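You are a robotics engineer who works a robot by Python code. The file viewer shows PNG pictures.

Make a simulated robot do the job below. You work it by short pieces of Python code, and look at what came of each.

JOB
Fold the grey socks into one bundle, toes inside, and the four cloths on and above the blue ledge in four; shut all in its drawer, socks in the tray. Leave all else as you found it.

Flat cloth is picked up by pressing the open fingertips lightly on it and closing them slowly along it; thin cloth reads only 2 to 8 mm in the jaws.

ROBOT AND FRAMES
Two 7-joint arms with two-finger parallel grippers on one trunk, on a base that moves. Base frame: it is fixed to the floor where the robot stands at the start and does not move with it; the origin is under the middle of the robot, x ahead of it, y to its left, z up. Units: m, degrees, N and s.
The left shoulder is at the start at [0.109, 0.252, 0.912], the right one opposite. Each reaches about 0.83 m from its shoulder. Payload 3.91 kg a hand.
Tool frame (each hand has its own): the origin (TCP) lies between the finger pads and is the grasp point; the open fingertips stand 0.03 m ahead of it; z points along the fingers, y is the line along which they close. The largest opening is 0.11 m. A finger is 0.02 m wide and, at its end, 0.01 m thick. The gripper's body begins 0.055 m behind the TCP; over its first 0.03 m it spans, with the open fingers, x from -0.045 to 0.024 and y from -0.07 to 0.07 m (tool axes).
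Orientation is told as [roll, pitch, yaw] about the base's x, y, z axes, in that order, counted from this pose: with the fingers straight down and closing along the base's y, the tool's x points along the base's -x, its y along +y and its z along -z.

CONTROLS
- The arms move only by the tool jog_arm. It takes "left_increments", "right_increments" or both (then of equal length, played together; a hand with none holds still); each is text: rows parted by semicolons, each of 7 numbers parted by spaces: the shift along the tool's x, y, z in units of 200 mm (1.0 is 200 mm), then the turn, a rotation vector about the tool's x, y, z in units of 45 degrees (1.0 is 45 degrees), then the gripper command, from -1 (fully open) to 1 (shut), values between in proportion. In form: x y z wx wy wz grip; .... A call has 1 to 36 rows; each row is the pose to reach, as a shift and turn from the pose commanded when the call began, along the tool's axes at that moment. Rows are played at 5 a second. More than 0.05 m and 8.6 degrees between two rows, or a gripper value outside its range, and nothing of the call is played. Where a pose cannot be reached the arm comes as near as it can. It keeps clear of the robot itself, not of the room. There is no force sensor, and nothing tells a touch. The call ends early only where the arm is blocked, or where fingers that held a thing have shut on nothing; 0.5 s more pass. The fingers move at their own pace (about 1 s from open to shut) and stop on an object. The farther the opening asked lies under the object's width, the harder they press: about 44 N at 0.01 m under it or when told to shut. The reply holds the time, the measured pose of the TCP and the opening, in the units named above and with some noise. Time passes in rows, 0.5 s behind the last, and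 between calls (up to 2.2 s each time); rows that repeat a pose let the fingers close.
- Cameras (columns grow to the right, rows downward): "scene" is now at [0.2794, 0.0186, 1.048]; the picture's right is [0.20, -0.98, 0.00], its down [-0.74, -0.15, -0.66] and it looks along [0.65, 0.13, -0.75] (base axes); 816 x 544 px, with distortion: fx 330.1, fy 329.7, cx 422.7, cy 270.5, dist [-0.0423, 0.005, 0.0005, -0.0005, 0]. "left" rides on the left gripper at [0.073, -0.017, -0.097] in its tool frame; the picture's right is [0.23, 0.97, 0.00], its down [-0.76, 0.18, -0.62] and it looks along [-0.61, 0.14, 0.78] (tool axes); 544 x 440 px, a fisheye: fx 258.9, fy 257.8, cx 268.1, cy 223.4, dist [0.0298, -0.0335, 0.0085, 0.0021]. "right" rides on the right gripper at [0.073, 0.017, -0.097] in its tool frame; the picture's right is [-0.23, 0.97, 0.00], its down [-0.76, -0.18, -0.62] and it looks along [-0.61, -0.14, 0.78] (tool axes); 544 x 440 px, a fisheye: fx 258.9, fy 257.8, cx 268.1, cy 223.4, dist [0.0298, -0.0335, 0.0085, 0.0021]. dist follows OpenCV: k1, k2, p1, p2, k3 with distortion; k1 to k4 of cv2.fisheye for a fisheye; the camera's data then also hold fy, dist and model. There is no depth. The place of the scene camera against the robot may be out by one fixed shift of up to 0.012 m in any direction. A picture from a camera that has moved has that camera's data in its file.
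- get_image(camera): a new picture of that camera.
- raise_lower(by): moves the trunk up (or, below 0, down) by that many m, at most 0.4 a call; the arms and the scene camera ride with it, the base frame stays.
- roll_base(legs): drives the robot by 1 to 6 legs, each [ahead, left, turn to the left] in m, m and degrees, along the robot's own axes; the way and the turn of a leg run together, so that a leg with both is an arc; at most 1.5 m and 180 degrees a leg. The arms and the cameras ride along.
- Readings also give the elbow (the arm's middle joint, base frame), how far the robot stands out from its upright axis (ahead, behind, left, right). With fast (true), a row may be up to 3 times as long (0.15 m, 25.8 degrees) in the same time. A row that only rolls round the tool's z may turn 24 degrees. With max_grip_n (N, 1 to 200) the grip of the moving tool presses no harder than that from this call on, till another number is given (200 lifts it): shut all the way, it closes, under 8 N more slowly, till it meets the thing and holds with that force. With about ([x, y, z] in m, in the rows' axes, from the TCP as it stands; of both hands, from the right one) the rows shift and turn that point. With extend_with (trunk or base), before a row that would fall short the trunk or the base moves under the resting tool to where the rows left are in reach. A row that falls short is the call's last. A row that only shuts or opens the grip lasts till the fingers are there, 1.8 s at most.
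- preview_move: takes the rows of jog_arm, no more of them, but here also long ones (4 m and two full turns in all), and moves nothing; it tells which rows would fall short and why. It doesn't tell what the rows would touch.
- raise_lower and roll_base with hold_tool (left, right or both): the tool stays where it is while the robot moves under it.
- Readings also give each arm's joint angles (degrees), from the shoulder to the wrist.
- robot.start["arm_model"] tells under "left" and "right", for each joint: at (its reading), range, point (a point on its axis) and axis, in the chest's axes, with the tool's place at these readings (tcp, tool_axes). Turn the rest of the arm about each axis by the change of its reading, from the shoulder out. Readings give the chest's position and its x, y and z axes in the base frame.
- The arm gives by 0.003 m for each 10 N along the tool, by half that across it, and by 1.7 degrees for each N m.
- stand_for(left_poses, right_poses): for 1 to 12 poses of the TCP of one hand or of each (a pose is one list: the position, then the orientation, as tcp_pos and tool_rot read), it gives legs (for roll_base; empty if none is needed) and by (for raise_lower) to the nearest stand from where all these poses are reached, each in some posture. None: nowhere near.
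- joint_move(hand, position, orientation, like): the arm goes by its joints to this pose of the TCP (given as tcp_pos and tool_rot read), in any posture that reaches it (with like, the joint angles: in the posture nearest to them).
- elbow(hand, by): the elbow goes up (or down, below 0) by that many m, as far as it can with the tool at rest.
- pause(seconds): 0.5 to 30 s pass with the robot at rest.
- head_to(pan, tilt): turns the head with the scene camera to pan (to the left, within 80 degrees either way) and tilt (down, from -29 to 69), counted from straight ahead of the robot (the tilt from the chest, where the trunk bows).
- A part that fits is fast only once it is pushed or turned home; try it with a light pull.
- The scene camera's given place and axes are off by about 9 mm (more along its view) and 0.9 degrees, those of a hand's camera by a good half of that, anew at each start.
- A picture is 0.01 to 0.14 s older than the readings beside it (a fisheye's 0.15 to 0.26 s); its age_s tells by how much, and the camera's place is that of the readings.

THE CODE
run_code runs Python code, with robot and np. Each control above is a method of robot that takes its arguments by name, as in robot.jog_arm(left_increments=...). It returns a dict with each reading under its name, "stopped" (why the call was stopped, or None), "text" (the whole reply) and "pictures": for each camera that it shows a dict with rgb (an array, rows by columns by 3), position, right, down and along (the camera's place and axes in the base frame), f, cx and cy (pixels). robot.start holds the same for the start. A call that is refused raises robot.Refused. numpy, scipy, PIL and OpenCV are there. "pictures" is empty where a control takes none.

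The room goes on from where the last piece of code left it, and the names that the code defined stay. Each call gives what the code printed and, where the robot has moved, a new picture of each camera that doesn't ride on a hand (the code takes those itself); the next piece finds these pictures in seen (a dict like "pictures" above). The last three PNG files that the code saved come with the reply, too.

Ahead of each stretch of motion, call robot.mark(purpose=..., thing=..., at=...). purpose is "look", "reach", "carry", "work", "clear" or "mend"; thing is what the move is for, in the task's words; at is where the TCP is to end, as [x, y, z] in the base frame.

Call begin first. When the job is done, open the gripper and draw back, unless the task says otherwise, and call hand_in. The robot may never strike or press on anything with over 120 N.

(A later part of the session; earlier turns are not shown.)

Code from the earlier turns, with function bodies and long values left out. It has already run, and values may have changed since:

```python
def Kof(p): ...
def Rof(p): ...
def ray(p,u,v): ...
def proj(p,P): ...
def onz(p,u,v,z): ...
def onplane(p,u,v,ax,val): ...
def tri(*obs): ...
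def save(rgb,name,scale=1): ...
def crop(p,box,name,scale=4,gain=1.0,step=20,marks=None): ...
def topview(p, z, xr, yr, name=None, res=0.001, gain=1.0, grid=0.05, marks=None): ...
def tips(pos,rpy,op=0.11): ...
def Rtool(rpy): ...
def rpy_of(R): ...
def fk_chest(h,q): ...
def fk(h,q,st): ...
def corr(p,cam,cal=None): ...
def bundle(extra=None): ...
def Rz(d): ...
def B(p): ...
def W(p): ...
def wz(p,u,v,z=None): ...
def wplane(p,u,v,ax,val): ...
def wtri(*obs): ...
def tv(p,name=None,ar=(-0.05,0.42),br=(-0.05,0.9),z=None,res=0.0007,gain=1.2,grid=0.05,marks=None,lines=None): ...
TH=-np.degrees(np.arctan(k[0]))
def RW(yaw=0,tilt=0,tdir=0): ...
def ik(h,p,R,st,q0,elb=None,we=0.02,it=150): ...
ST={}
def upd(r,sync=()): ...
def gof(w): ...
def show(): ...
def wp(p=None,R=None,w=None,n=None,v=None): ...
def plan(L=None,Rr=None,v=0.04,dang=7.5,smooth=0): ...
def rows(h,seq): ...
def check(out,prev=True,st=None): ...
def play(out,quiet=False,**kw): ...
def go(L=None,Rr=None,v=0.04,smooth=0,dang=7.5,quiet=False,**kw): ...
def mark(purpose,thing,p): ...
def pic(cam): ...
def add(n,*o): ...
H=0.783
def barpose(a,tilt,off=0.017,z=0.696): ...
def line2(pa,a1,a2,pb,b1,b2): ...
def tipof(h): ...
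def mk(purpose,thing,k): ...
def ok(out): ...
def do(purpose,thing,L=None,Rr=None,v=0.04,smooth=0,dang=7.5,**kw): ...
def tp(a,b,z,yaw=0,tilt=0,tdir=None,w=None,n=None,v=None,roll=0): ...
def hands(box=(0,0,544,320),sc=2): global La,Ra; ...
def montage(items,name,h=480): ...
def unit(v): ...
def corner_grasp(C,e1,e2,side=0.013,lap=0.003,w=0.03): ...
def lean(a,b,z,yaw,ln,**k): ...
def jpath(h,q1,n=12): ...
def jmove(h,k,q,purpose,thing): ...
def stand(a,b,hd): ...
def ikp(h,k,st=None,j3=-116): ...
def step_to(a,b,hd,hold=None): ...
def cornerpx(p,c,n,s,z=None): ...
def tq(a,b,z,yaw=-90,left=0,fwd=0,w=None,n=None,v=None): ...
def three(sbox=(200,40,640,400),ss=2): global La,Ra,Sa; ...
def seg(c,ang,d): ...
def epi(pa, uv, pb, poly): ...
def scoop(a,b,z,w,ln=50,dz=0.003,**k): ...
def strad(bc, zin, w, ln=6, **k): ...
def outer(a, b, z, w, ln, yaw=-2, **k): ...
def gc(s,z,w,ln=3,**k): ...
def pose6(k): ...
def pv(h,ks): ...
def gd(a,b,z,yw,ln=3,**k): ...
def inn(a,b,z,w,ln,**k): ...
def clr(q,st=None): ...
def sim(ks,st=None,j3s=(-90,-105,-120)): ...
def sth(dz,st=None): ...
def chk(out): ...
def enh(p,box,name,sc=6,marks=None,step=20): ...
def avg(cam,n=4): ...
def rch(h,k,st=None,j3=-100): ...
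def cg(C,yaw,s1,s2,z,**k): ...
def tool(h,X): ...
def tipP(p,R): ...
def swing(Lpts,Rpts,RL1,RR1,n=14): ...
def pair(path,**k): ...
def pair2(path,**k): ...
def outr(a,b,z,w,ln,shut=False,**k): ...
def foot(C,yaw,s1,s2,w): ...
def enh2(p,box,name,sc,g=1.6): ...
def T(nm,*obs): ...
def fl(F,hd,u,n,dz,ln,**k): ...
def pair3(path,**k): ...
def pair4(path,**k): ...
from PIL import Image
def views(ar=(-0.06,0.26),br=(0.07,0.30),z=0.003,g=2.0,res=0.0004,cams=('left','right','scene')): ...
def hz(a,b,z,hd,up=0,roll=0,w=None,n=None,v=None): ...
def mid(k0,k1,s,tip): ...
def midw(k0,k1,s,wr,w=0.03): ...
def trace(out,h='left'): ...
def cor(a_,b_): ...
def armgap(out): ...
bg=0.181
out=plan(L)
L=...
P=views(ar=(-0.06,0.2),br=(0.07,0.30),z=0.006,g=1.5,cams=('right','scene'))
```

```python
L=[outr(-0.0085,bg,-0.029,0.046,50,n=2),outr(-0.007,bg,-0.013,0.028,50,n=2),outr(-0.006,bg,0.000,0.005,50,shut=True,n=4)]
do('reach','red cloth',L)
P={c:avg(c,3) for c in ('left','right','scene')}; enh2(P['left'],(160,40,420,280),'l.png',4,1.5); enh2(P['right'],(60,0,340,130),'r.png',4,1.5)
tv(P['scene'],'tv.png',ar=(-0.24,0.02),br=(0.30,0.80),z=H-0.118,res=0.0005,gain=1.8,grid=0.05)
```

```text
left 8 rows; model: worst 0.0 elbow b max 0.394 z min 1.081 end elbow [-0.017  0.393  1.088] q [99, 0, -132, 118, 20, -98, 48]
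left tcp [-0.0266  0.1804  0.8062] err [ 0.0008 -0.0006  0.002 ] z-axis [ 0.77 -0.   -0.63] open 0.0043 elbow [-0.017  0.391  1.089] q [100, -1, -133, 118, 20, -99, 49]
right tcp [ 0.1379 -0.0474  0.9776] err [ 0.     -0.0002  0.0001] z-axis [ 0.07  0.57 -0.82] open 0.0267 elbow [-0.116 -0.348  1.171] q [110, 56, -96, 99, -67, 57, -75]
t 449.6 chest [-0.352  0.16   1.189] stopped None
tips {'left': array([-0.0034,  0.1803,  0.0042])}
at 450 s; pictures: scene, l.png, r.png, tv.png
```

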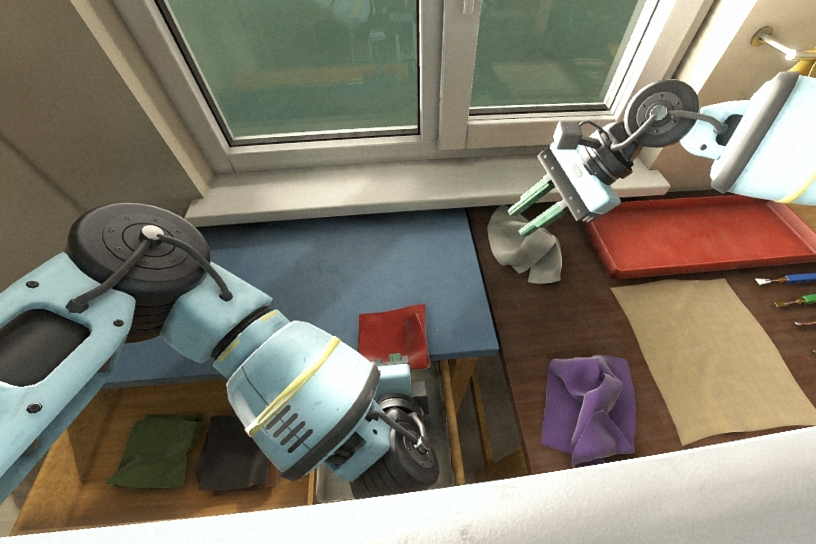

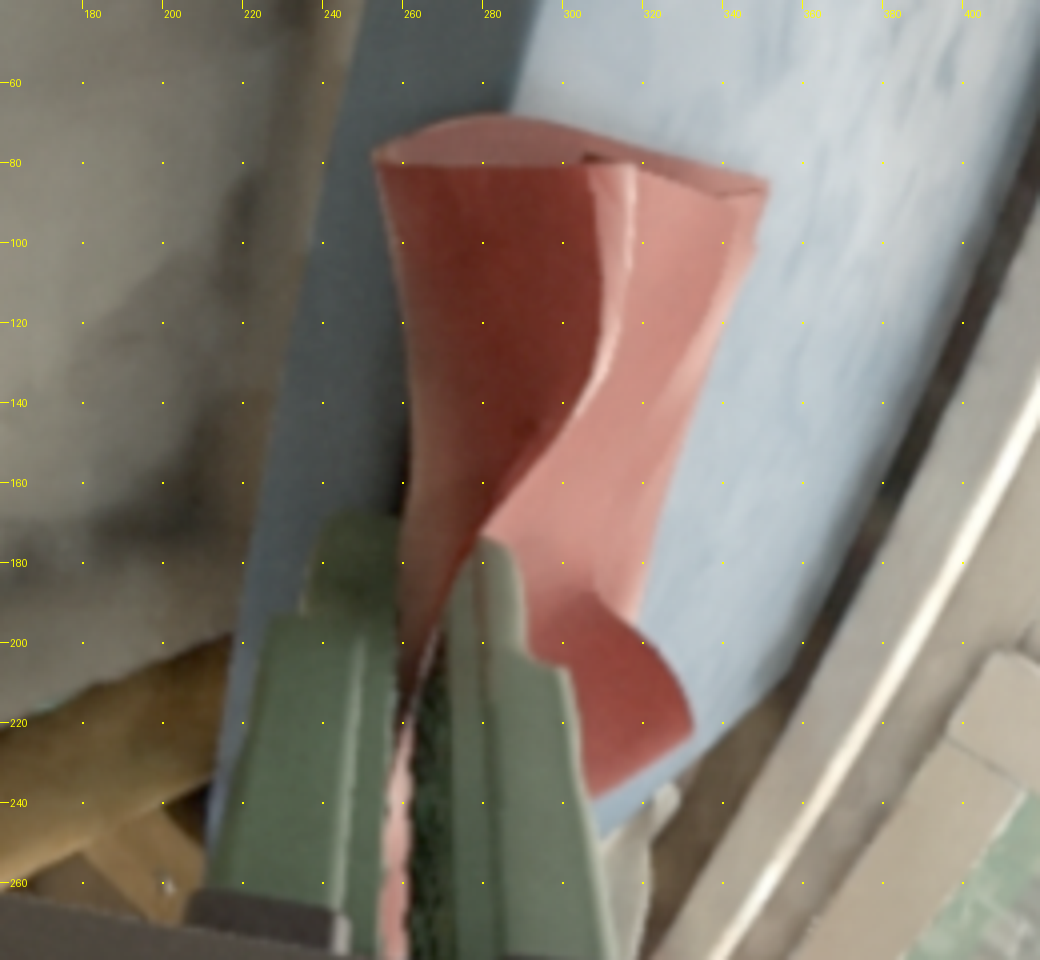

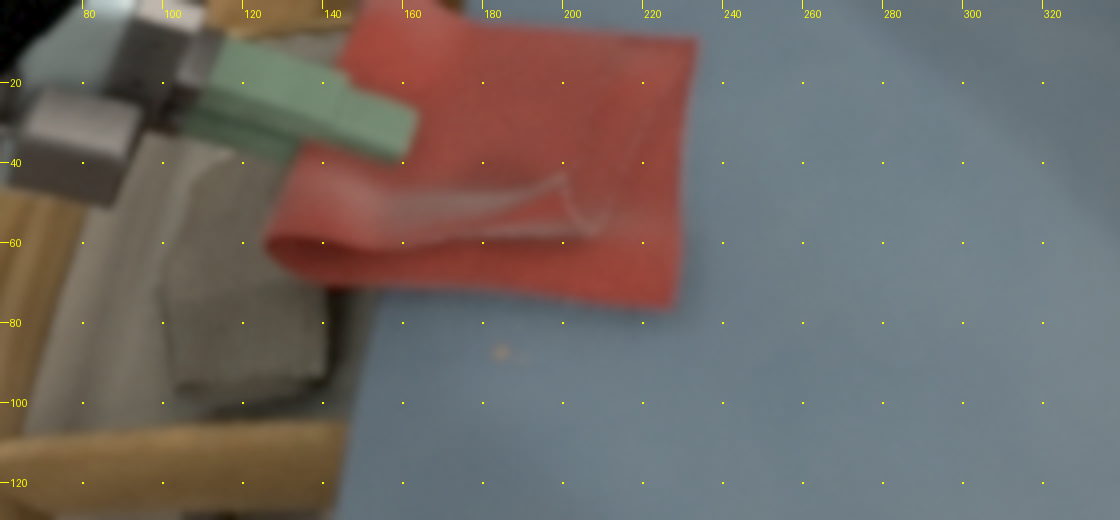

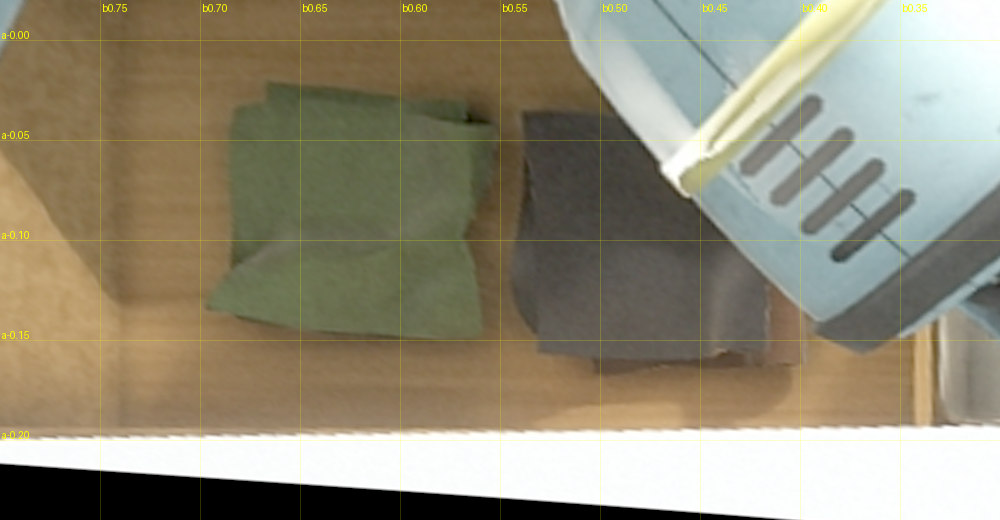

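```python
aD=-0.090
L=[tq(0.010,0.181,0.06,-88,0,34),tq(0.028,0.24,0.112,-60,4,16),tq(0.0,0.43,0.125,-20,15,2),tq(-0.078,0.62,0.08,0,27,0),tq(aD,0.668,0.022,0,32,0)]
out=plan(L,smooth=1,v=0.035); print(ok(out)); m=chk(out); trace(out)
```

```text
left 23 rows; model: worst 0.0 elbow b max 0.739 z min 1.111 end elbow [-0.271  0.739  1.157] q [106, 82, -123, 127, 44, -86, 58]
True
lever, wall clearance [0.067 0.046]
[ 103.    3. -128.  121.   26.  -94.   45.] el [-0.01  0.41  1.11] wr [-0.15  0.18  0.96] tip [0.   0.18 0.8 ] cam [-0.1   0.25  0.88]
[ 106.    6. -123.  123.   33.  -90.   41.] el [-0.01  0.43  1.13] wr [-0.13  0.18  0.99] tip [0.01 0.18 0.82] cam [-0.09  0.25  0.91]
[ 109.    9. -119.  123.   41.  -86.   37.] el [-0.01  0.44  1.15] wr [-0.11  0.18  1.02] tip [0.01 0.18 0.84] cam [-0.08  0.26  0.93]
[ 110.   12. -116.  124.   46.  -85.   38.] el [-0.01  0.46  1.16] wr [-0.1   0.19  1.04] tip [0.01 0.19 0.85] cam [-0.07  0.26  0.95]
[ 111.   15. -113.  124.   52.  -85.   39.] el [-0.01  0.48  1.16] wr [-0.08  0.2   1.06] tip [0.02 0.21 0.86] cam [-0.07  0.27  0.96]
[ 112.   18. -110.  123.   57.  -84.   39.] el [-0.01  0.49  1.17] wr [-0.07  0.2   1.08] tip [0.02 0.22 0.87] cam [-0.07  0.27  0.98]
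[ 112.   21. -107.  123.   62.  -84.   40.] el [-0.02  0.51  1.17] wr [-0.05  0.21  1.09] tip [0.02 0.23 0.88] cam [-0.06  0.28  0.99]
[ 113.   25. -105.  122.   67.  -84.   40.] el [-0.02  0.53  1.18] wr [-0.03  0.23  1.1 ] tip [0.03 0.24 0.89] cam [-0.06  0.29  1.  ]
[ 113.   28. -105.  124.   69.  -86.   44.] el [-0.03  0.55  1.18] wr [-0.03  0.25  1.11] tip [0.02 0.27 0.9 ] cam [-0.06  0.31  1.01]
[ 113.   33. -105.  125.   71.  -87.   47.] el [-0.04  0.57  1.18] wr [-0.03  0.27  1.11] tip [0.02 0.3  0.9 ] cam [-0.07  0.33  1.01]
[ 114.   37. -105.  127.   73.  -89.   50.] el [-0.06  0.59  1.18] wr [-0.02  0.29  1.11] tip [0.01 0.34 0.9 ] cam [-0.07  0.35  1.02]
[ 114.   42. -105.  127.   75.  -90.   53.] el [-0.07  0.62  1.18] wr [-0.02  0.32  1.12] tip [0.01 0.37 0.9 ] cam [-0.08  0.37  1.02]
[ 115.   46. -106.  128.   76.  -91.   55.] el [-0.09  0.64  1.19] wr [-0.01  0.35  1.12] tip [0.   0.4  0.91] cam [-0.08  0.39  1.03]
[ 115.   51. -106.  128.   78.  -92.   57.] el [-0.11  0.66  1.19] wr [-0.01  0.37  1.12] tip [-0.    0.43  0.91] cam [-0.08  0.41  1.03]
[ 115.   56. -108.  130.   75.  -93.   58.] el [-0.13  0.68  1.18] wr [-0.02  0.4   1.11] tip [-0.01  0.46  0.9 ] cam [-0.09  0.43  1.02]
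[ 115.   61. -110.  132.   71.  -94.   58.] el [-0.16  0.69  1.18] wr [-0.03  0.42  1.1 ] tip [-0.03  0.49  0.89] cam [-0.1   0.45  1.01]
[ 115.   66. -112.  134.   68.  -94.   59.] el [-0.18  0.71  1.18] wr [-0.04  0.45  1.09] tip [-0.04  0.53  0.89] cam [-0.12  0.48  1.  ]
[ 114.   71. -114.  134.   64.  -94.   58.] el [-0.21  0.72  1.17] wr [-0.06  0.47  1.08] tip [-0.05  0.56  0.88] cam [-0.13  0.5   0.99]
[ 113.   77. -116.  134.   60.  -94.   58.] el [-0.24  0.73  1.17] wr [-0.07  0.5   1.07] tip [-0.06  0.59  0.87] cam [-0.14  0.52  0.98]
[ 112.   80. -117.  134.   56.  -93.   58.] el [-0.26  0.74  1.17] wr [-0.08  0.52  1.06] tip [-0.08  0.62  0.86] cam [-0.15  0.54  0.97]
[ 110.   82. -119.  132.   51.  -91.   57.] el [-0.27  0.74  1.16] wr [-0.08  0.53  1.04] tip [-0.08  0.64  0.84] cam [-0.15  0.56  0.95]
[ 108.   82. -121.  129.   47.  -89.   57.] el [-0.27  0.74  1.16] wr [-0.09  0.54  1.01] tip [-0.09  0.65  0.82] cam [-0.16  0.57  0.93]
[ 106.   82. -123.  127.   44.  -86.   58.] el [-0.27  0.74  1.16] wr [-0.09  0.55  0.99] tip [-0.09  0.67  0.8 ] cam [-0.16  0.59  0.9 ]
at 450 s; pictures: scene
```

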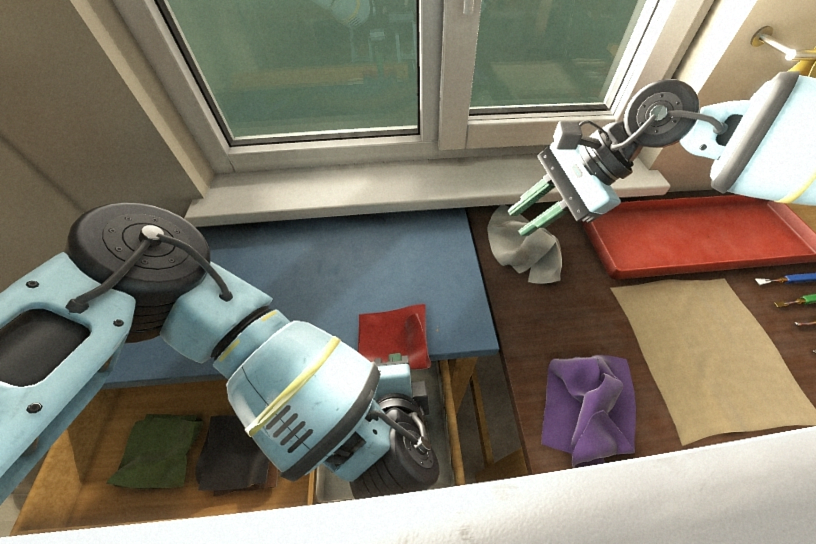

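```python
do('carry','red cloth',L,smooth=1,v=0.035)
P={c:avg(c,3) for c in ('left','scene')}; enh2(P['left'],(140,40,440,300),'l.png',3,1.6); enh2(P['scene'],(0,300,280,520),'s.png',4,1.8)
L=[tq(aD,b_,z,0,ln,0) for b_,z,ln in ((0.669,-0.006,32),(0.650,-0.027,32),(0.626,-0.046,32),(0.604,-0.069,32),(0.592,-0.087,31),(0.589,-0.098,30))]
out=plan(L,smooth=1,v=0.018); print(ok(out)); chk(out); trace(out)
```

```text
left 23 rows; model: worst 0.0 elbow b max 0.739 z min 1.111 end elbow [-0.271  0.739  1.157] q [106, 82, -123, 127, 44, -86, 58]
left tcp [-0.091   0.6519  0.8294] err [-0.001  -0.0002 -0.001 ] z-axis [-0.    0.53 -0.85] open 0.0036 elbow [-0.271  0.739  1.157] q [106, 82, -123, 127, 44, -86, 58]
right tcp [ 0.138  -0.0472  0.9783] err [ 0.0002 -0.      0.0008] z-axis [ 0.07  0.57 -0.82] open 0.0267 elbow [-0.116 -0.348  1.171] q [110, 56, -96, 99, -67, 57, -75]
t 454.6 chest [-0.352  0.16   1.189] stopped None
tips {'left': array([-0.091 ,  0.6677,  0.0209])}
left 11 rows; model: worst 0.0 elbow b max 0.737 z min 1.091 end elbow [-0.168  0.686  1.091] q [90, 58, -126, 114, 40, -79, 78]
True
lever, wall clearance [0.056 0.048]
[ 104.   80. -124.  125.   43.  -85.   59.] el [-0.26  0.74  1.15] wr [-0.09  0.55  0.98] tip [-0.09  0.67  0.79] cam [-0.16  0.59  0.89]
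[ 103.   78. -125.  123.   42.  -83.   61.] el [-0.25  0.73  1.15] wr [-0.09  0.55  0.96] tip [-0.09  0.67  0.78] cam [-0.16  0.58  0.88]
[ 101.   76. -125.  122.   42.  -82.   63.] el [-0.24  0.73  1.14] wr [-0.09  0.54  0.95] tip [-0.09  0.66  0.77] cam [-0.16  0.58  0.87]
[ 100.   73. -126.  122.   41.  -82.   66.] el [-0.23  0.73  1.14] wr [-0.09  0.53  0.94] tip [-0.09  0.65  0.76] cam [-0.16  0.57  0.85]
[  98.   71. -126.  121.   41.  -82.   69.] el [-0.22  0.72  1.13] wr [-0.09  0.52  0.93] tip [-0.09  0.64  0.75] cam [-0.16  0.56  0.85]
[  96.   68. -126.  120.   41.  -82.   72.] el [-0.2   0.71  1.12] wr [-0.09  0.51  0.92] tip [-0.09  0.63  0.74] cam [-0.16  0.54  0.84]
[  95.   65. -126.  119.   41.  -82.   74.] el [-0.19  0.71  1.12] wr [-0.09  0.5   0.91] tip [-0.09  0.61  0.73] cam [-0.16  0.53  0.82]
[  93.   62. -126.  118.   41.  -82.   76.] el [-0.18  0.7   1.11] wr [-0.09  0.49  0.9 ] tip [-0.09  0.61  0.71] cam [-0.16  0.52  0.81]
[  92.   61. -126.  117.   41.  -81.   77.] el [-0.18  0.69  1.1 ] wr [-0.09  0.48  0.89] tip [-0.09  0.6   0.7 ] cam [-0.16  0.52  0.8 ]
[  91.   59. -126.  116.   40.  -80.   78.] el [-0.17  0.69  1.1 ] wr [-0.09  0.48  0.88] tip [-0.09  0.59  0.7 ] cam [-0.16  0.51  0.8 ]
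[  90.   58. -126.  114.   40.  -79.   78.] el [-0.17  0.69  1.09] wr [-0.09  0.48  0.88] tip [-0.09  0.59  0.68] cam [-0.16  0.51  0.79]
at 456 s; pictures: scene, l.png, s.png
```

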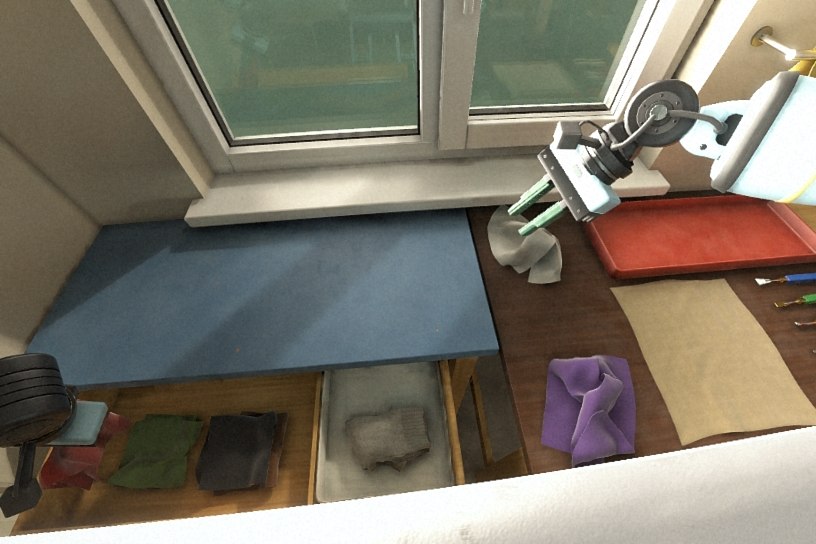

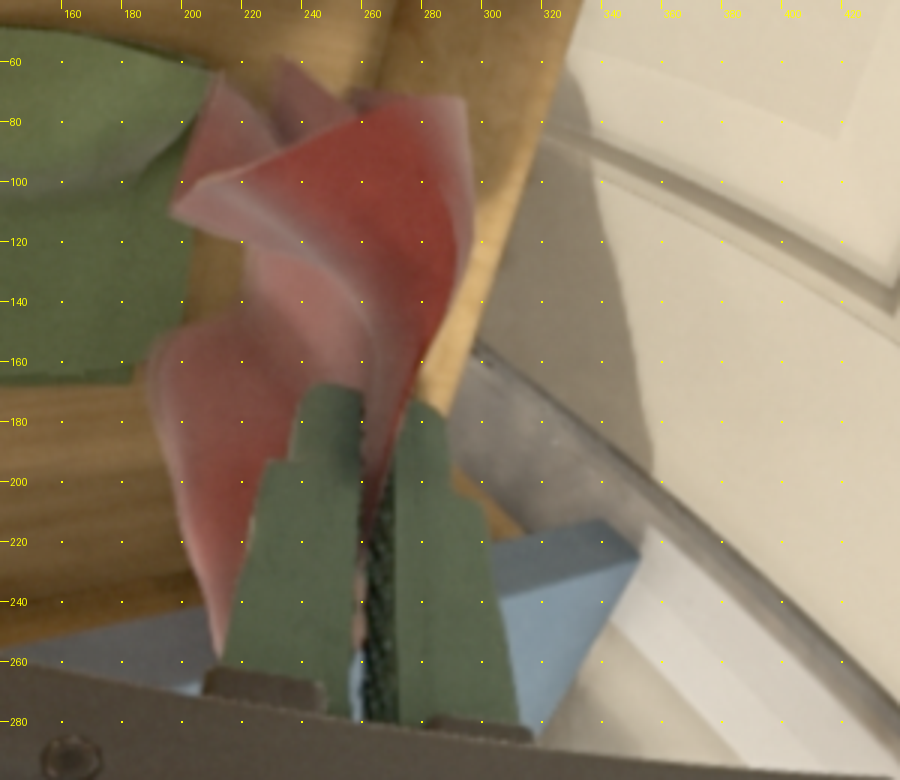

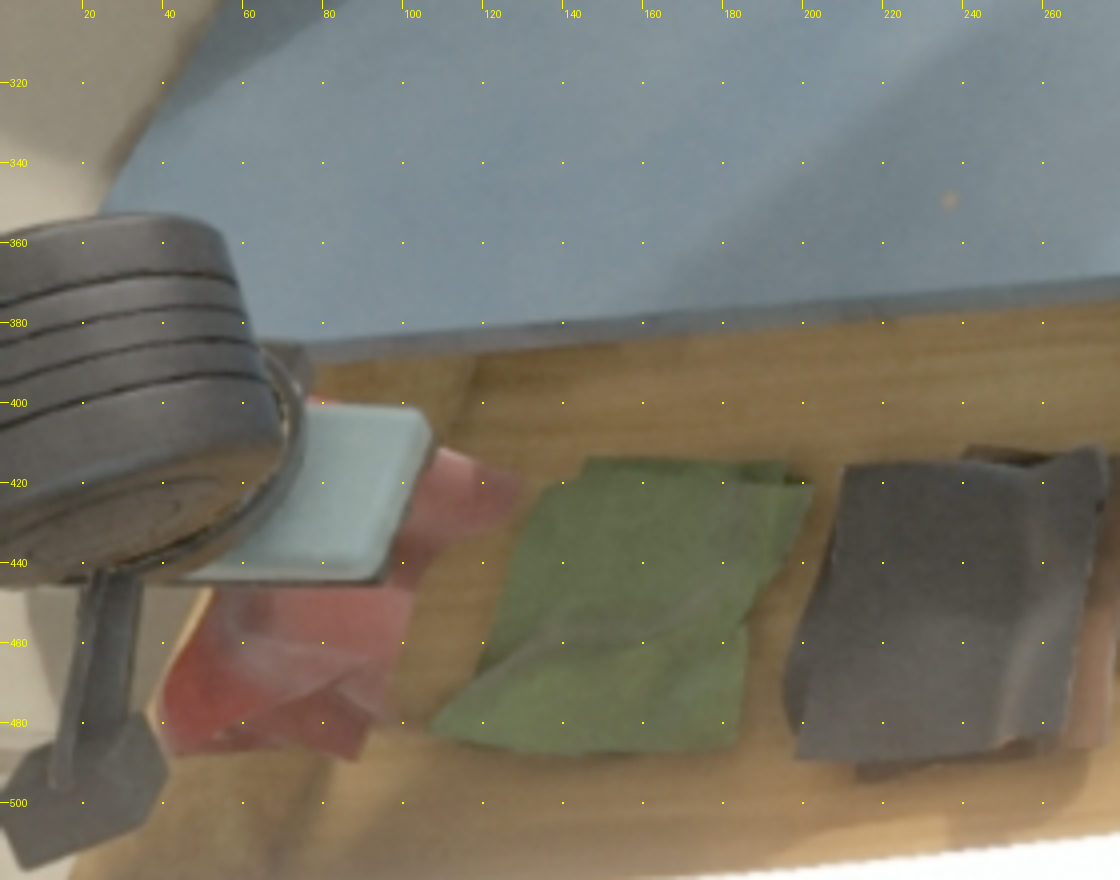

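```python
l=avg('left',6); s=avg('scene',6); enh2(l,(175,45,315,280),'l.png',5,1.8); enh2(s,(25,395,145,500),'s.png',8,2.0)
```

```text
at 456 s; pictures: l.png, s.png
```

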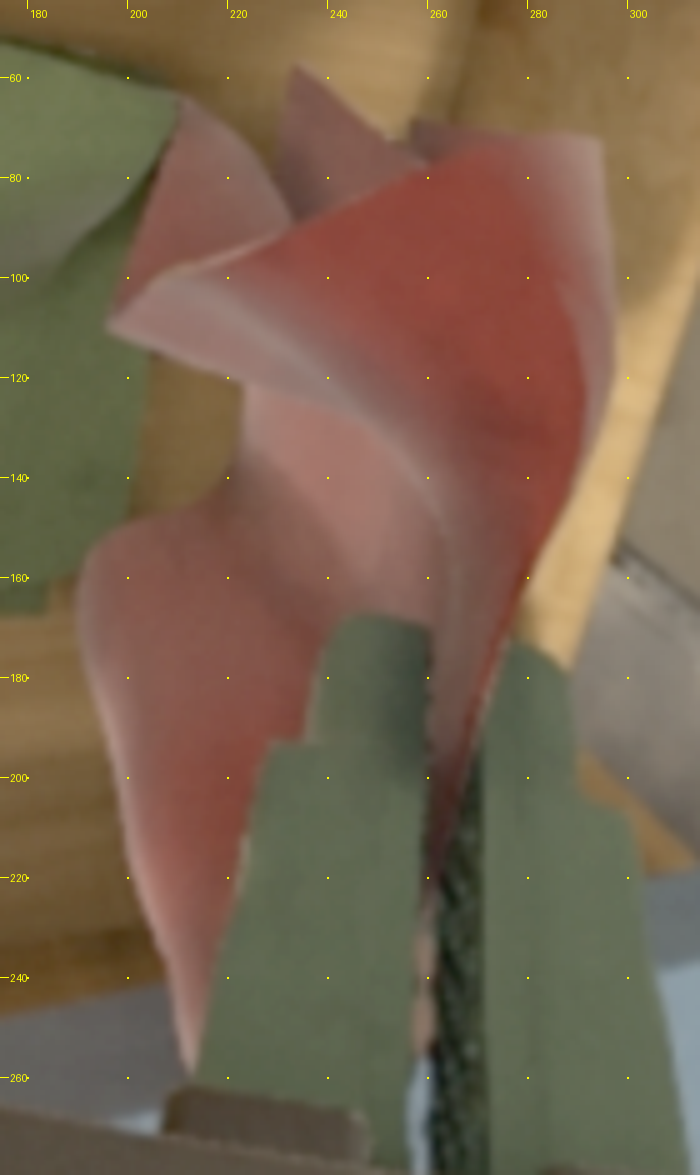

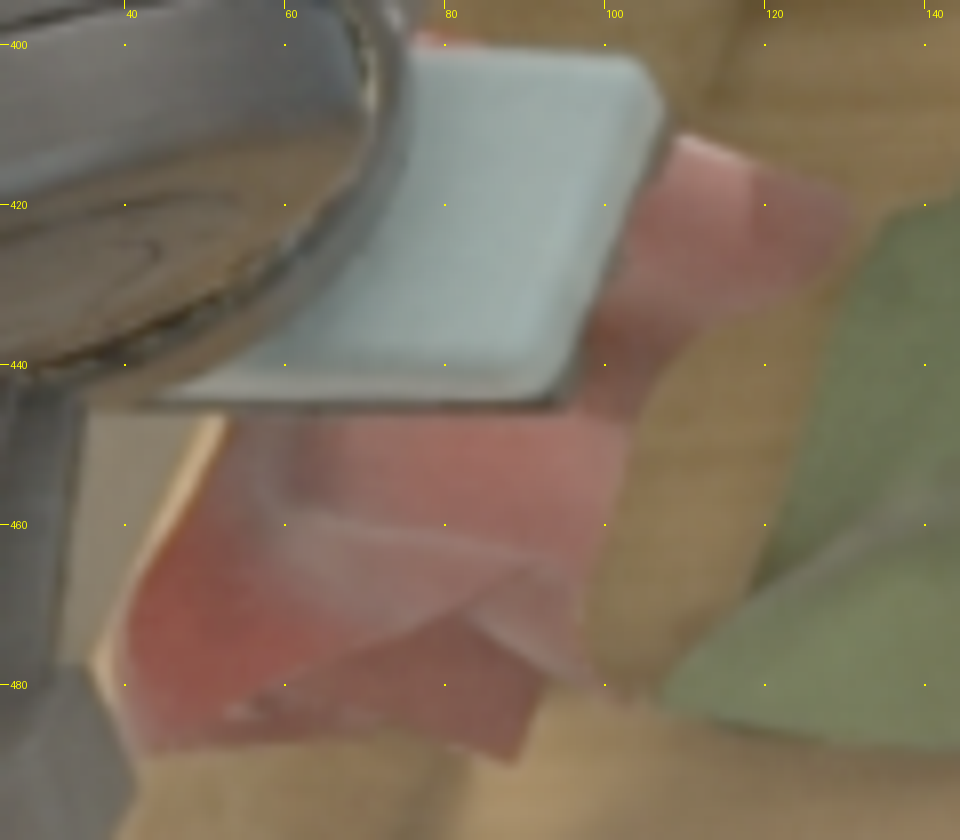

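```python
tl=tipof('left'); print(tl)
for nm,a_,b_ in (('A',(211,64),(99,481)),('B',(234,57),(89,490)),('crease end',(294,72),(42,488)),('C',(196,110),(91,465)),('far',(190,162),(131,421))):
    T(nm,(l,*a_),(s,*b_))
print('green tip', wtri((l,211,63),(s,107,482)))
for uv in ((196,110),(223,122),(222,142)):
    print(uv,epi(l,uv,s,[(131,421),(125,431),(110,438),(104,448),(98,470),(99,481)]), epi(l,uv,s,[(60,458),(91,465),(70,476)]))
```

```text
[-0.091   0.6677  0.0209]
A [-0.14    0.6595 -0.0569] [0.0025 0.0025] dist 0.092
B [-0.1482  0.6819 -0.07  ] [0.0006 0.0006] dist 0.108
crease end [-0.1527  0.6578  0.0351] [0.0014 0.0014] dist 0.064
C [-0.1229  0.6352 -0.0034] [0.0011 0.0011] dist 0.052
far [-0.0418  0.6688 -0.0932] [0.0033 0.0033] dist 0.124
green tip (array([-0.1382,  0.6716,  0.6948]), array([0.002, 0.002]))
(196, 110) (array([-0.1171,  0.643 ,  0.7566]), np.float64(0.0)) (array([-0.1311,  0.6264,  0.8029]), np.float64(0.0))
(223, 122) (array([-0.0929,  0.6847,  0.7106]), np.float64(0.0)) (array([-0.118 ,  0.6503,  0.7806]), np.float64(0.0002))
(222, 142) (array([-0.0324,  0.7332,  0.6186]), np.float64(0.0)) (array([-0.1198,  0.6364,  0.8115]), np.float64(0.0))
at 456 s; pictures: none, as the robot has not moved
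```

```python
L=[tq(aD,b_,z,0,ln,0) for b_,z,ln in ((0.650,0.014,32),(0.641,-0.004,32),(0.623,-0.025,32),(0.603,-0.045,32),(0.587,-0.067,32),(0.579,-0.085,31),(0.577,-0.096,30))]
out=plan(L,smooth=1,v=0.016); print(ok(out)); chk(out)
do('carry','red cloth',L,smooth=1,v=0.016)
P={c:avg(c,3) for c in ('left','scene')}; enh2(P['left'],(140,40,440,300),'l.png',3,1.6); enh2(P['scene'],(40,300,320,520),'s.png',4,1.8)
```

```text
left 13 rows; model: worst 0.0 elbow b max 0.737 z min 1.088 end elbow [-0.162  0.681  1.088] q [89, 57, -125, 115, 41, -80, 80]
True
lever, wall clearance [0.058 0.048]
left 13 rows; model: worst 0.0 elbow b max 0.737 z min 1.088 end elbow [-0.162  0.681  1.088] q [89, 57, -125, 115, 41, -80, 80]
left tcp [-0.0904  0.5613  0.7124] err [-0.0004 -0.0007 -0.0006] z-axis [-0.    0.5  -0.86] open 0.0036 elbow [-0.165  0.682  1.085] q [88, 57, -124, 115, 40, -81, 79]
right tcp [ 0.138  -0.0473  0.9781] err [ 0.0001 -0.0001  0.0006] z-axis [ 0.07  0.57 -0.82] open 0.0267 elbow [-0.116 -0.347  1.171] q [110, 56, -96, 99, -67, 57, -75]
t 458.9 chest [-0.353  0.16   1.189] stopped None
tips {'left': array([-0.0904,  0.5764, -0.0965])}
at 459 s; pictures: scene, l.png, s.png
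```

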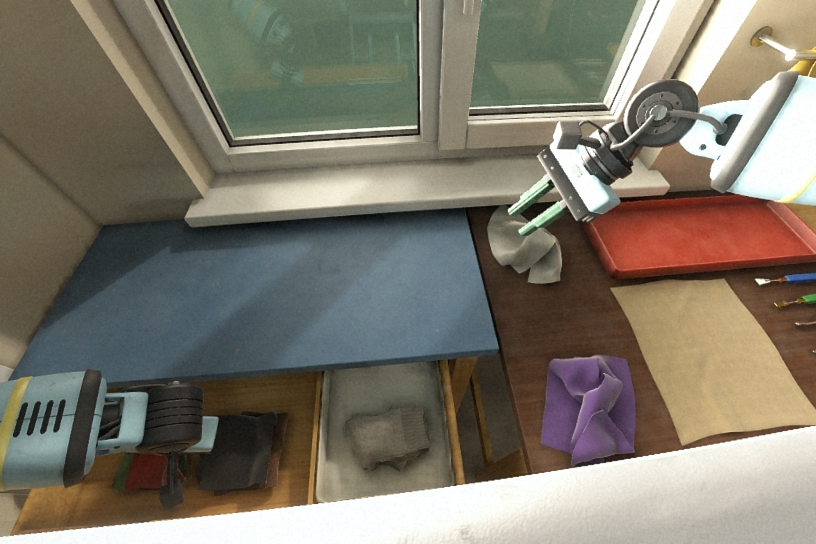

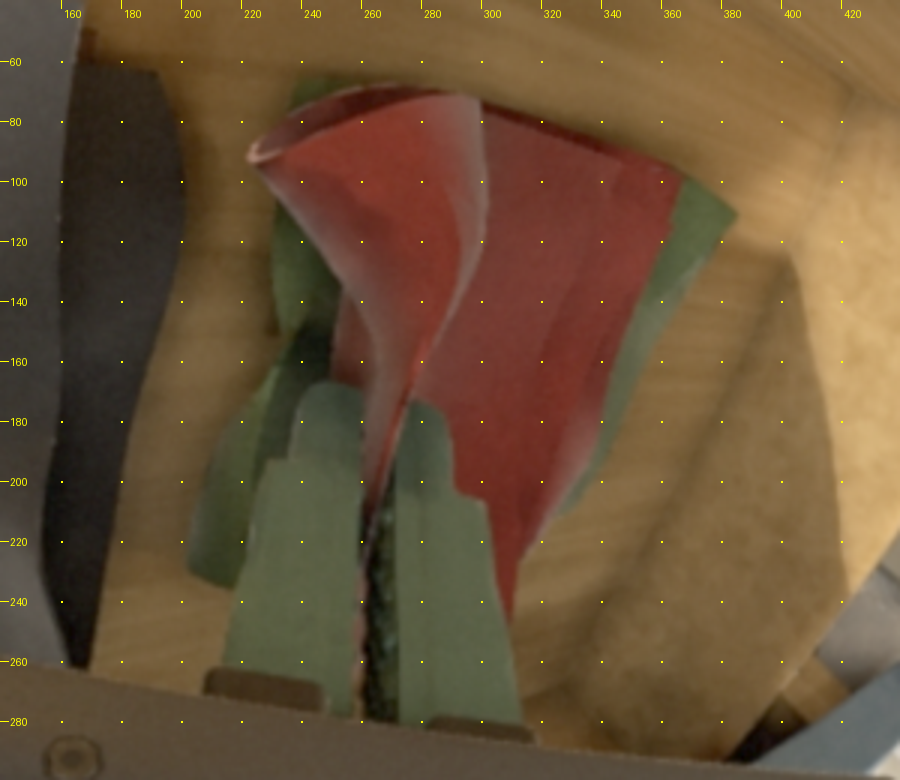

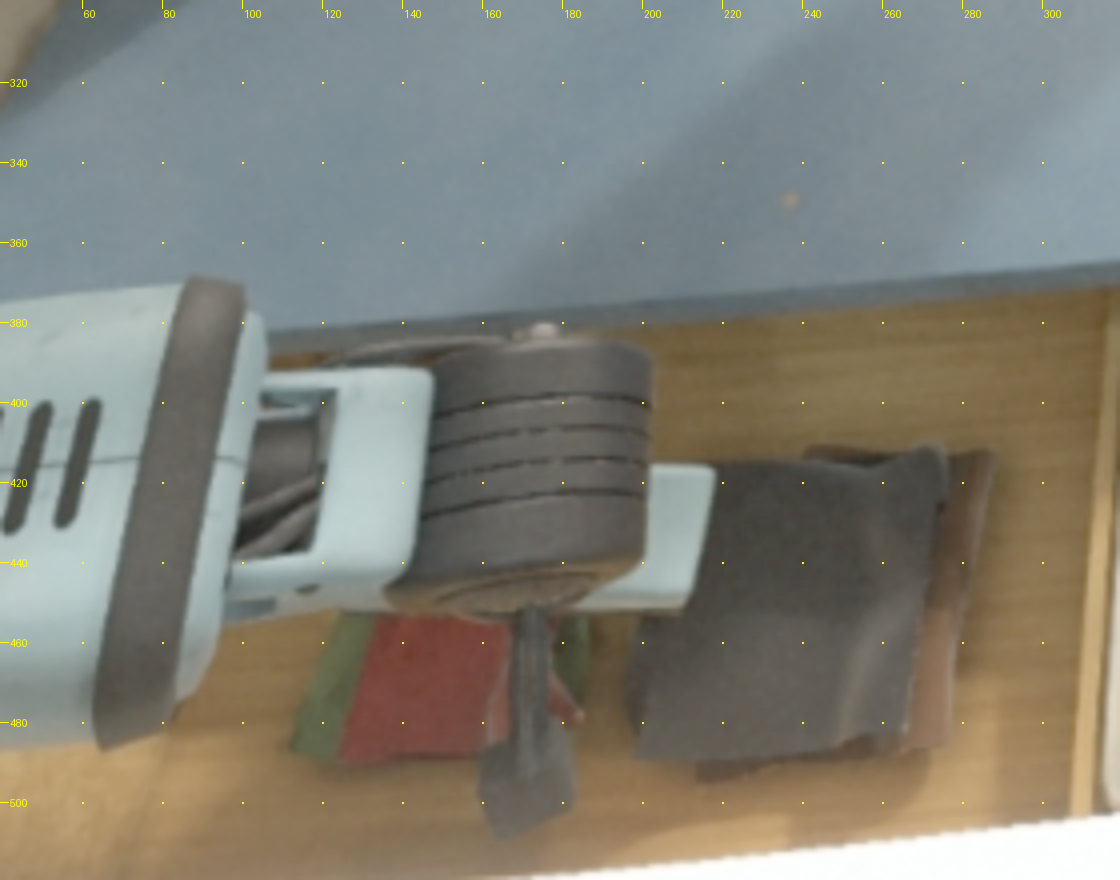

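```python
L=[tq(aD,0.574,-0.094,0,29,0,w=0.020,n=3),tq(aD,0.562,-0.088,0,27,0,w=0.028,n=3),tq(aD,0.548,-0.070,0,24,0,w=0.032,n=2),tq(aD,0.54,-0.035,0,20,0,w=0.032,n=2),tq(aD,0.53,0.02,0,14,4,w=0.032,n=3)]
out=plan(L); print(ok(out)); chk(out)
do('clear','red cloth',L)
P={c:avg(c,4) for c in ('left','scene')}; enh2(P['left'],(100,20,440,240),'l.png',3,1.8); enh2(P['scene'],(40,300,320,520),'s.png',4,1.8)
```

```text
left 13 rows; model: worst 0.0 elbow b max 0.727 z min 1.086 end elbow [-0.23   0.727  1.146] q [101, 74, -117, 137, 50, -80, 71]
True
lever, wall clearance [0.057 0.058]
left 13 rows; model: worst 0.0 elbow b max 0.727 z min 1.086 end elbow [-0.23   0.727  1.146] q [101, 74, -117, 137, 50, -80, 71]
left tcp [-0.0929  0.5222  0.8319] err [-0.0008 -0.0005 -0.0001] z-axis [ 0.07  0.24 -0.97] open 0.0327 elbow [-0.23   0.727  1.146] q [101, 74, -117, 137, 50, -80, 71]
right tcp [ 0.138  -0.0474  0.9778] err [ 0.0001 -0.0002  0.0003] z-axis [ 0.07  0.57 -0.82] open 0.0267 elbow [-0.116 -0.347  1.171] q [110, 56, -96, 99, -67, 57, -75]
t 462.0 chest [-0.352  0.16   1.189] stopped None
tips {'left': array([-0.0908,  0.5295,  0.0193])}
at 462 s; pictures: scene, l.png, s.png
```

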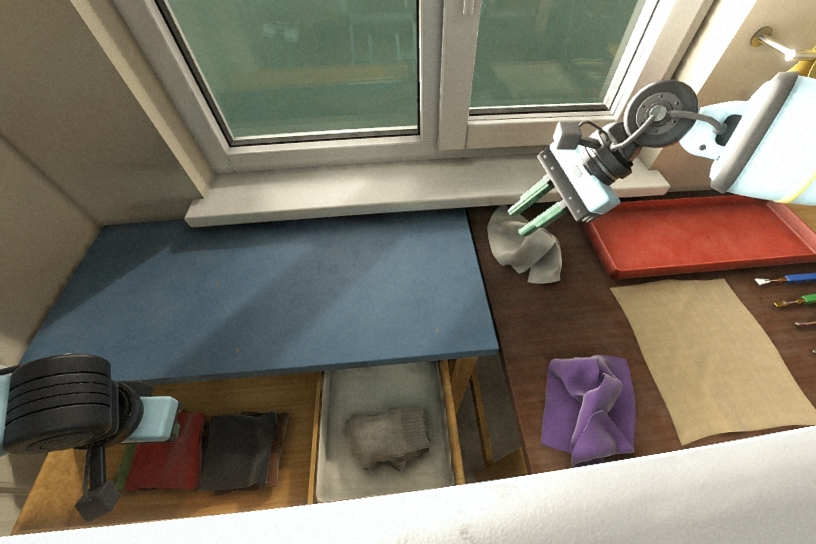

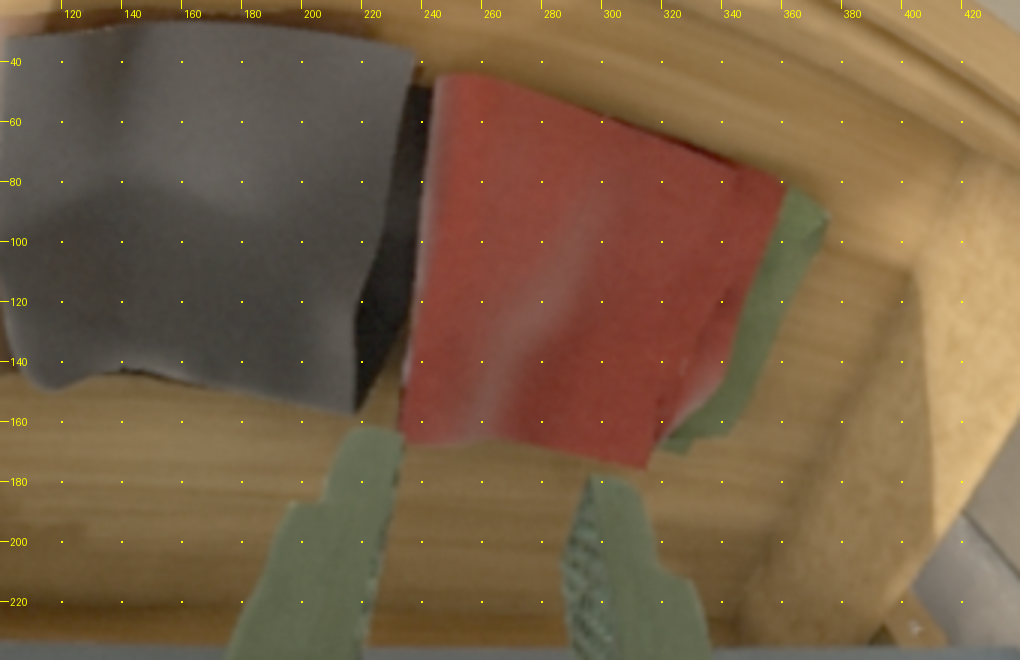

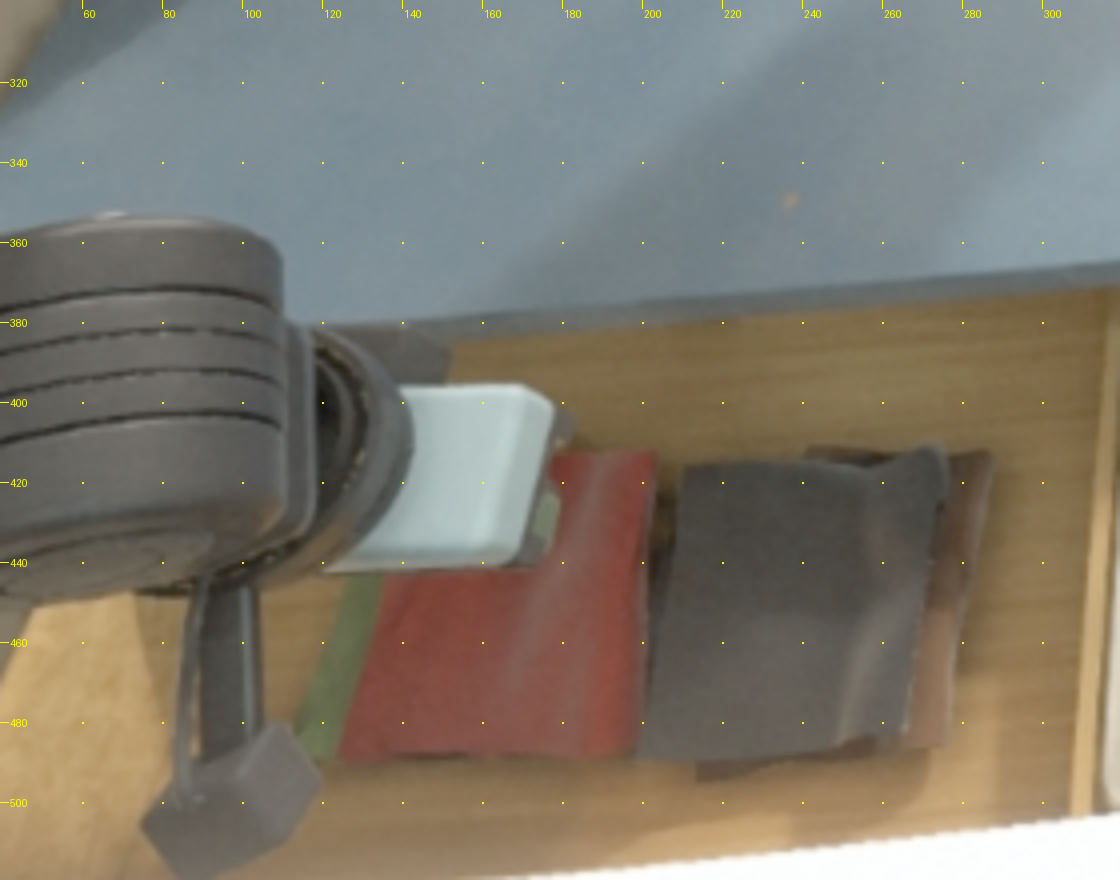

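```python
l,s=P['left'],P['scene']; tl=tipof('left')
for nm,a_,b_ in (('red near crease',(245,45),(199,489)),('red far crease',(233,167),(203,412)),('red near left',(362,81),(124,490)),('dark near left',(238,37),(199,489)),('dark far left',(218,157),(210,416)),('dark far crease',(112,148),(273,412)),('green corner',(376,91),(112,487))):
    T(nm,(l,*a_),(s,*b_))
enh2(l,(190,20,390,190),'l.png',5,2.4)
Image.fromarray(l['rgb']).resize((1088,880)).save('l0.png')
enh2(s,(310,380,480,510),'s.png',6,1.6)
```

```text
red near crease [-0.1531  0.5284 -0.1151] [0.0027 0.0027] dist 0.148
red far crease [-0.0364  0.5352 -0.0837] [0.0001 0.0001] dist 0.117
red near left [-0.1482  0.6473 -0.0997] [0.001 0.001] dist 0.177
dark near left [-0.1575  0.5182 -0.0973] [0.0002 0.0002] dist 0.135
dark far left [-0.0455  0.5195 -0.0835] [0.0012 0.0012] dist 0.113
dark far crease [-0.0435  0.4129 -0.099 ] [0.0002 0.0002] dist 0.173
green corner [-0.149   0.6244 -0.0432] [0.0002 0.0002] dist 0.128
at 462 s; pictures: l.png, l0.png, s.png
```

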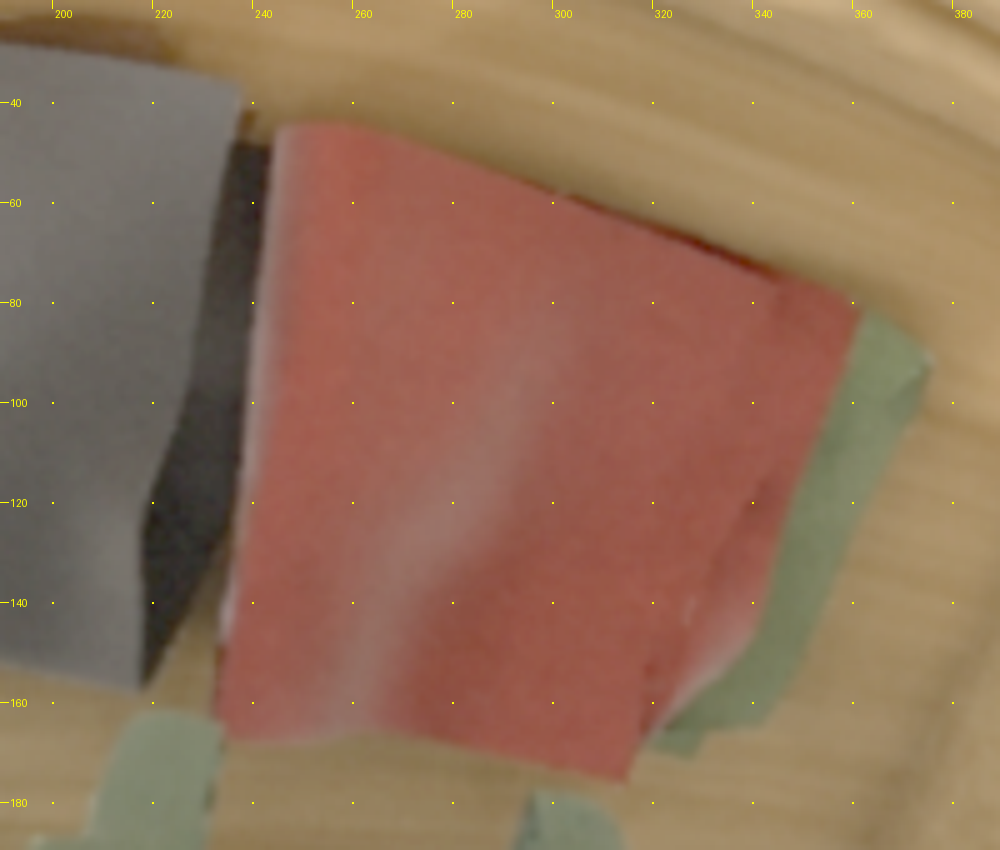

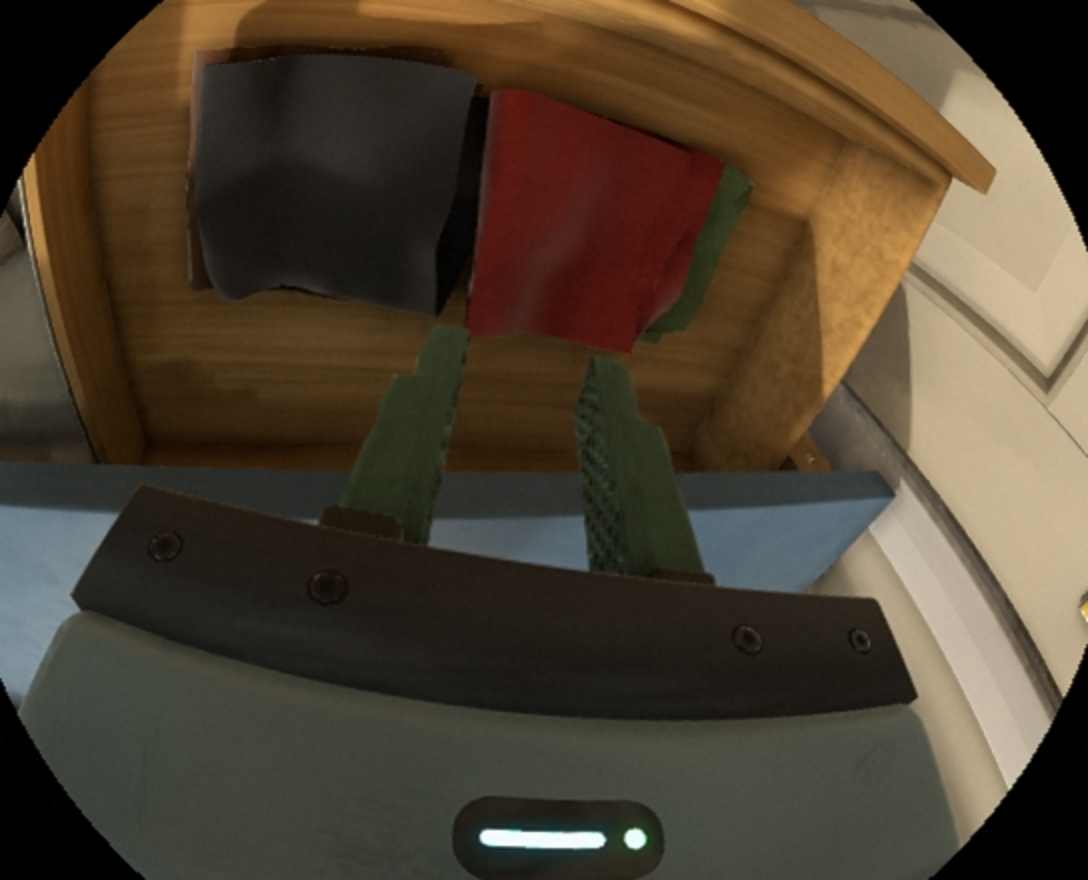

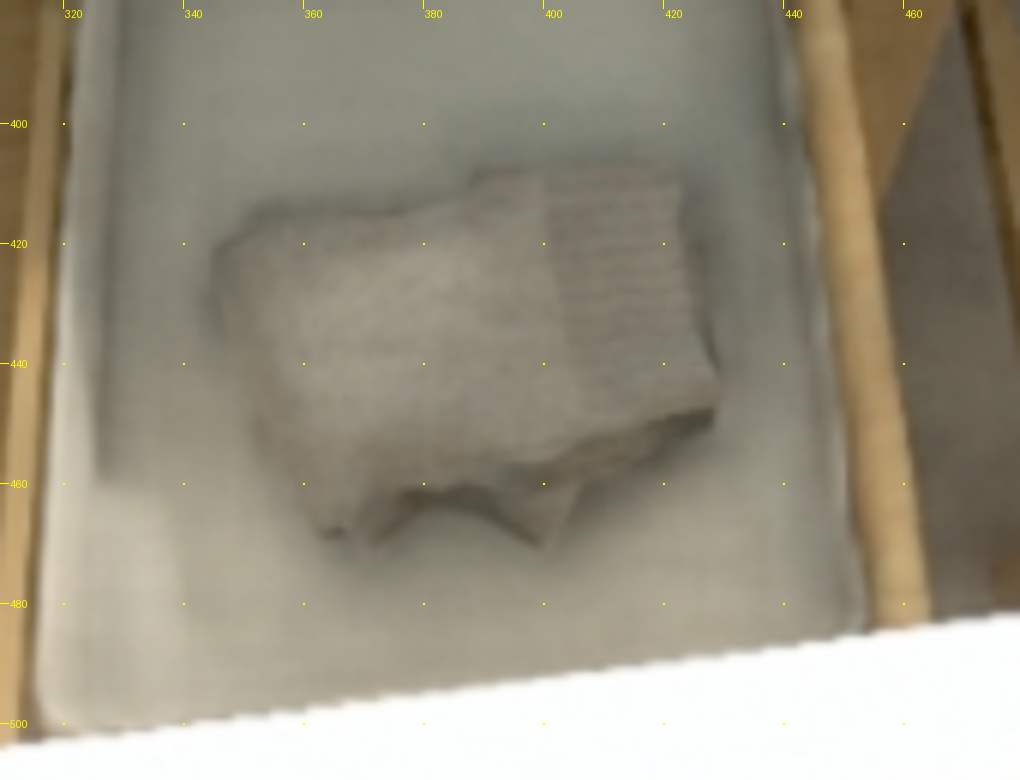

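```python
tp_=B(W(ST['left_tcp_pos'])+[-0.21,0,0])
robot.mark(purpose='reach',thing='drawer',at=[float(x) for x in tp_])
r=robot.roll_base(legs=[[-0.21,0.0,0.0]]); upd(r,sync=('left','right')); show(); print(r['stopped'], W(list(ST['robot x, y, heading'][:2])+[0]), ST['robot x, y, heading'][2]-TH)
P={c:avg(c,4) for c in ('left','scene')}; l,s=P['left'],P['scene']
Image.fromarray(l['rgb']).resize((1088,880)).save('l0.png'); enh2(s,(120,330,480,520),'s.png',3,1.5)
print([proj(q,B([-0.262,b_,0.696])).round(0) for q in (l,s) for b_ in (0.35,0.49)])
```

```text
left tcp [-0.303   0.5193  0.8314] err [0. 0. 0.] z-axis [ 0.07  0.24 -0.97] open 0.0327 elbow [-0.44   0.723  1.146] q [101, 74, -117, 137, 50, -80, 71]
right tcp [-0.0723 -0.0504  0.978 ] err [0. 0. 0.] z-axis [ 0.07  0.57 -0.82] open 0.0267 elbow [-0.327 -0.351  1.171] q [110, 56, -96, 99, -67, 57, -75]
t 464.2 chest [-0.563  0.157  1.189] stopped None
None [-0.5916  0.1568  0.    ] 0.9458337903379963
[array([[ 54., 149.]]), array([[191., 149.]]), array([[303., 412.]]), array([[225., 419.]])]
at 464 s; pictures: scene, l0.png, s.png
```

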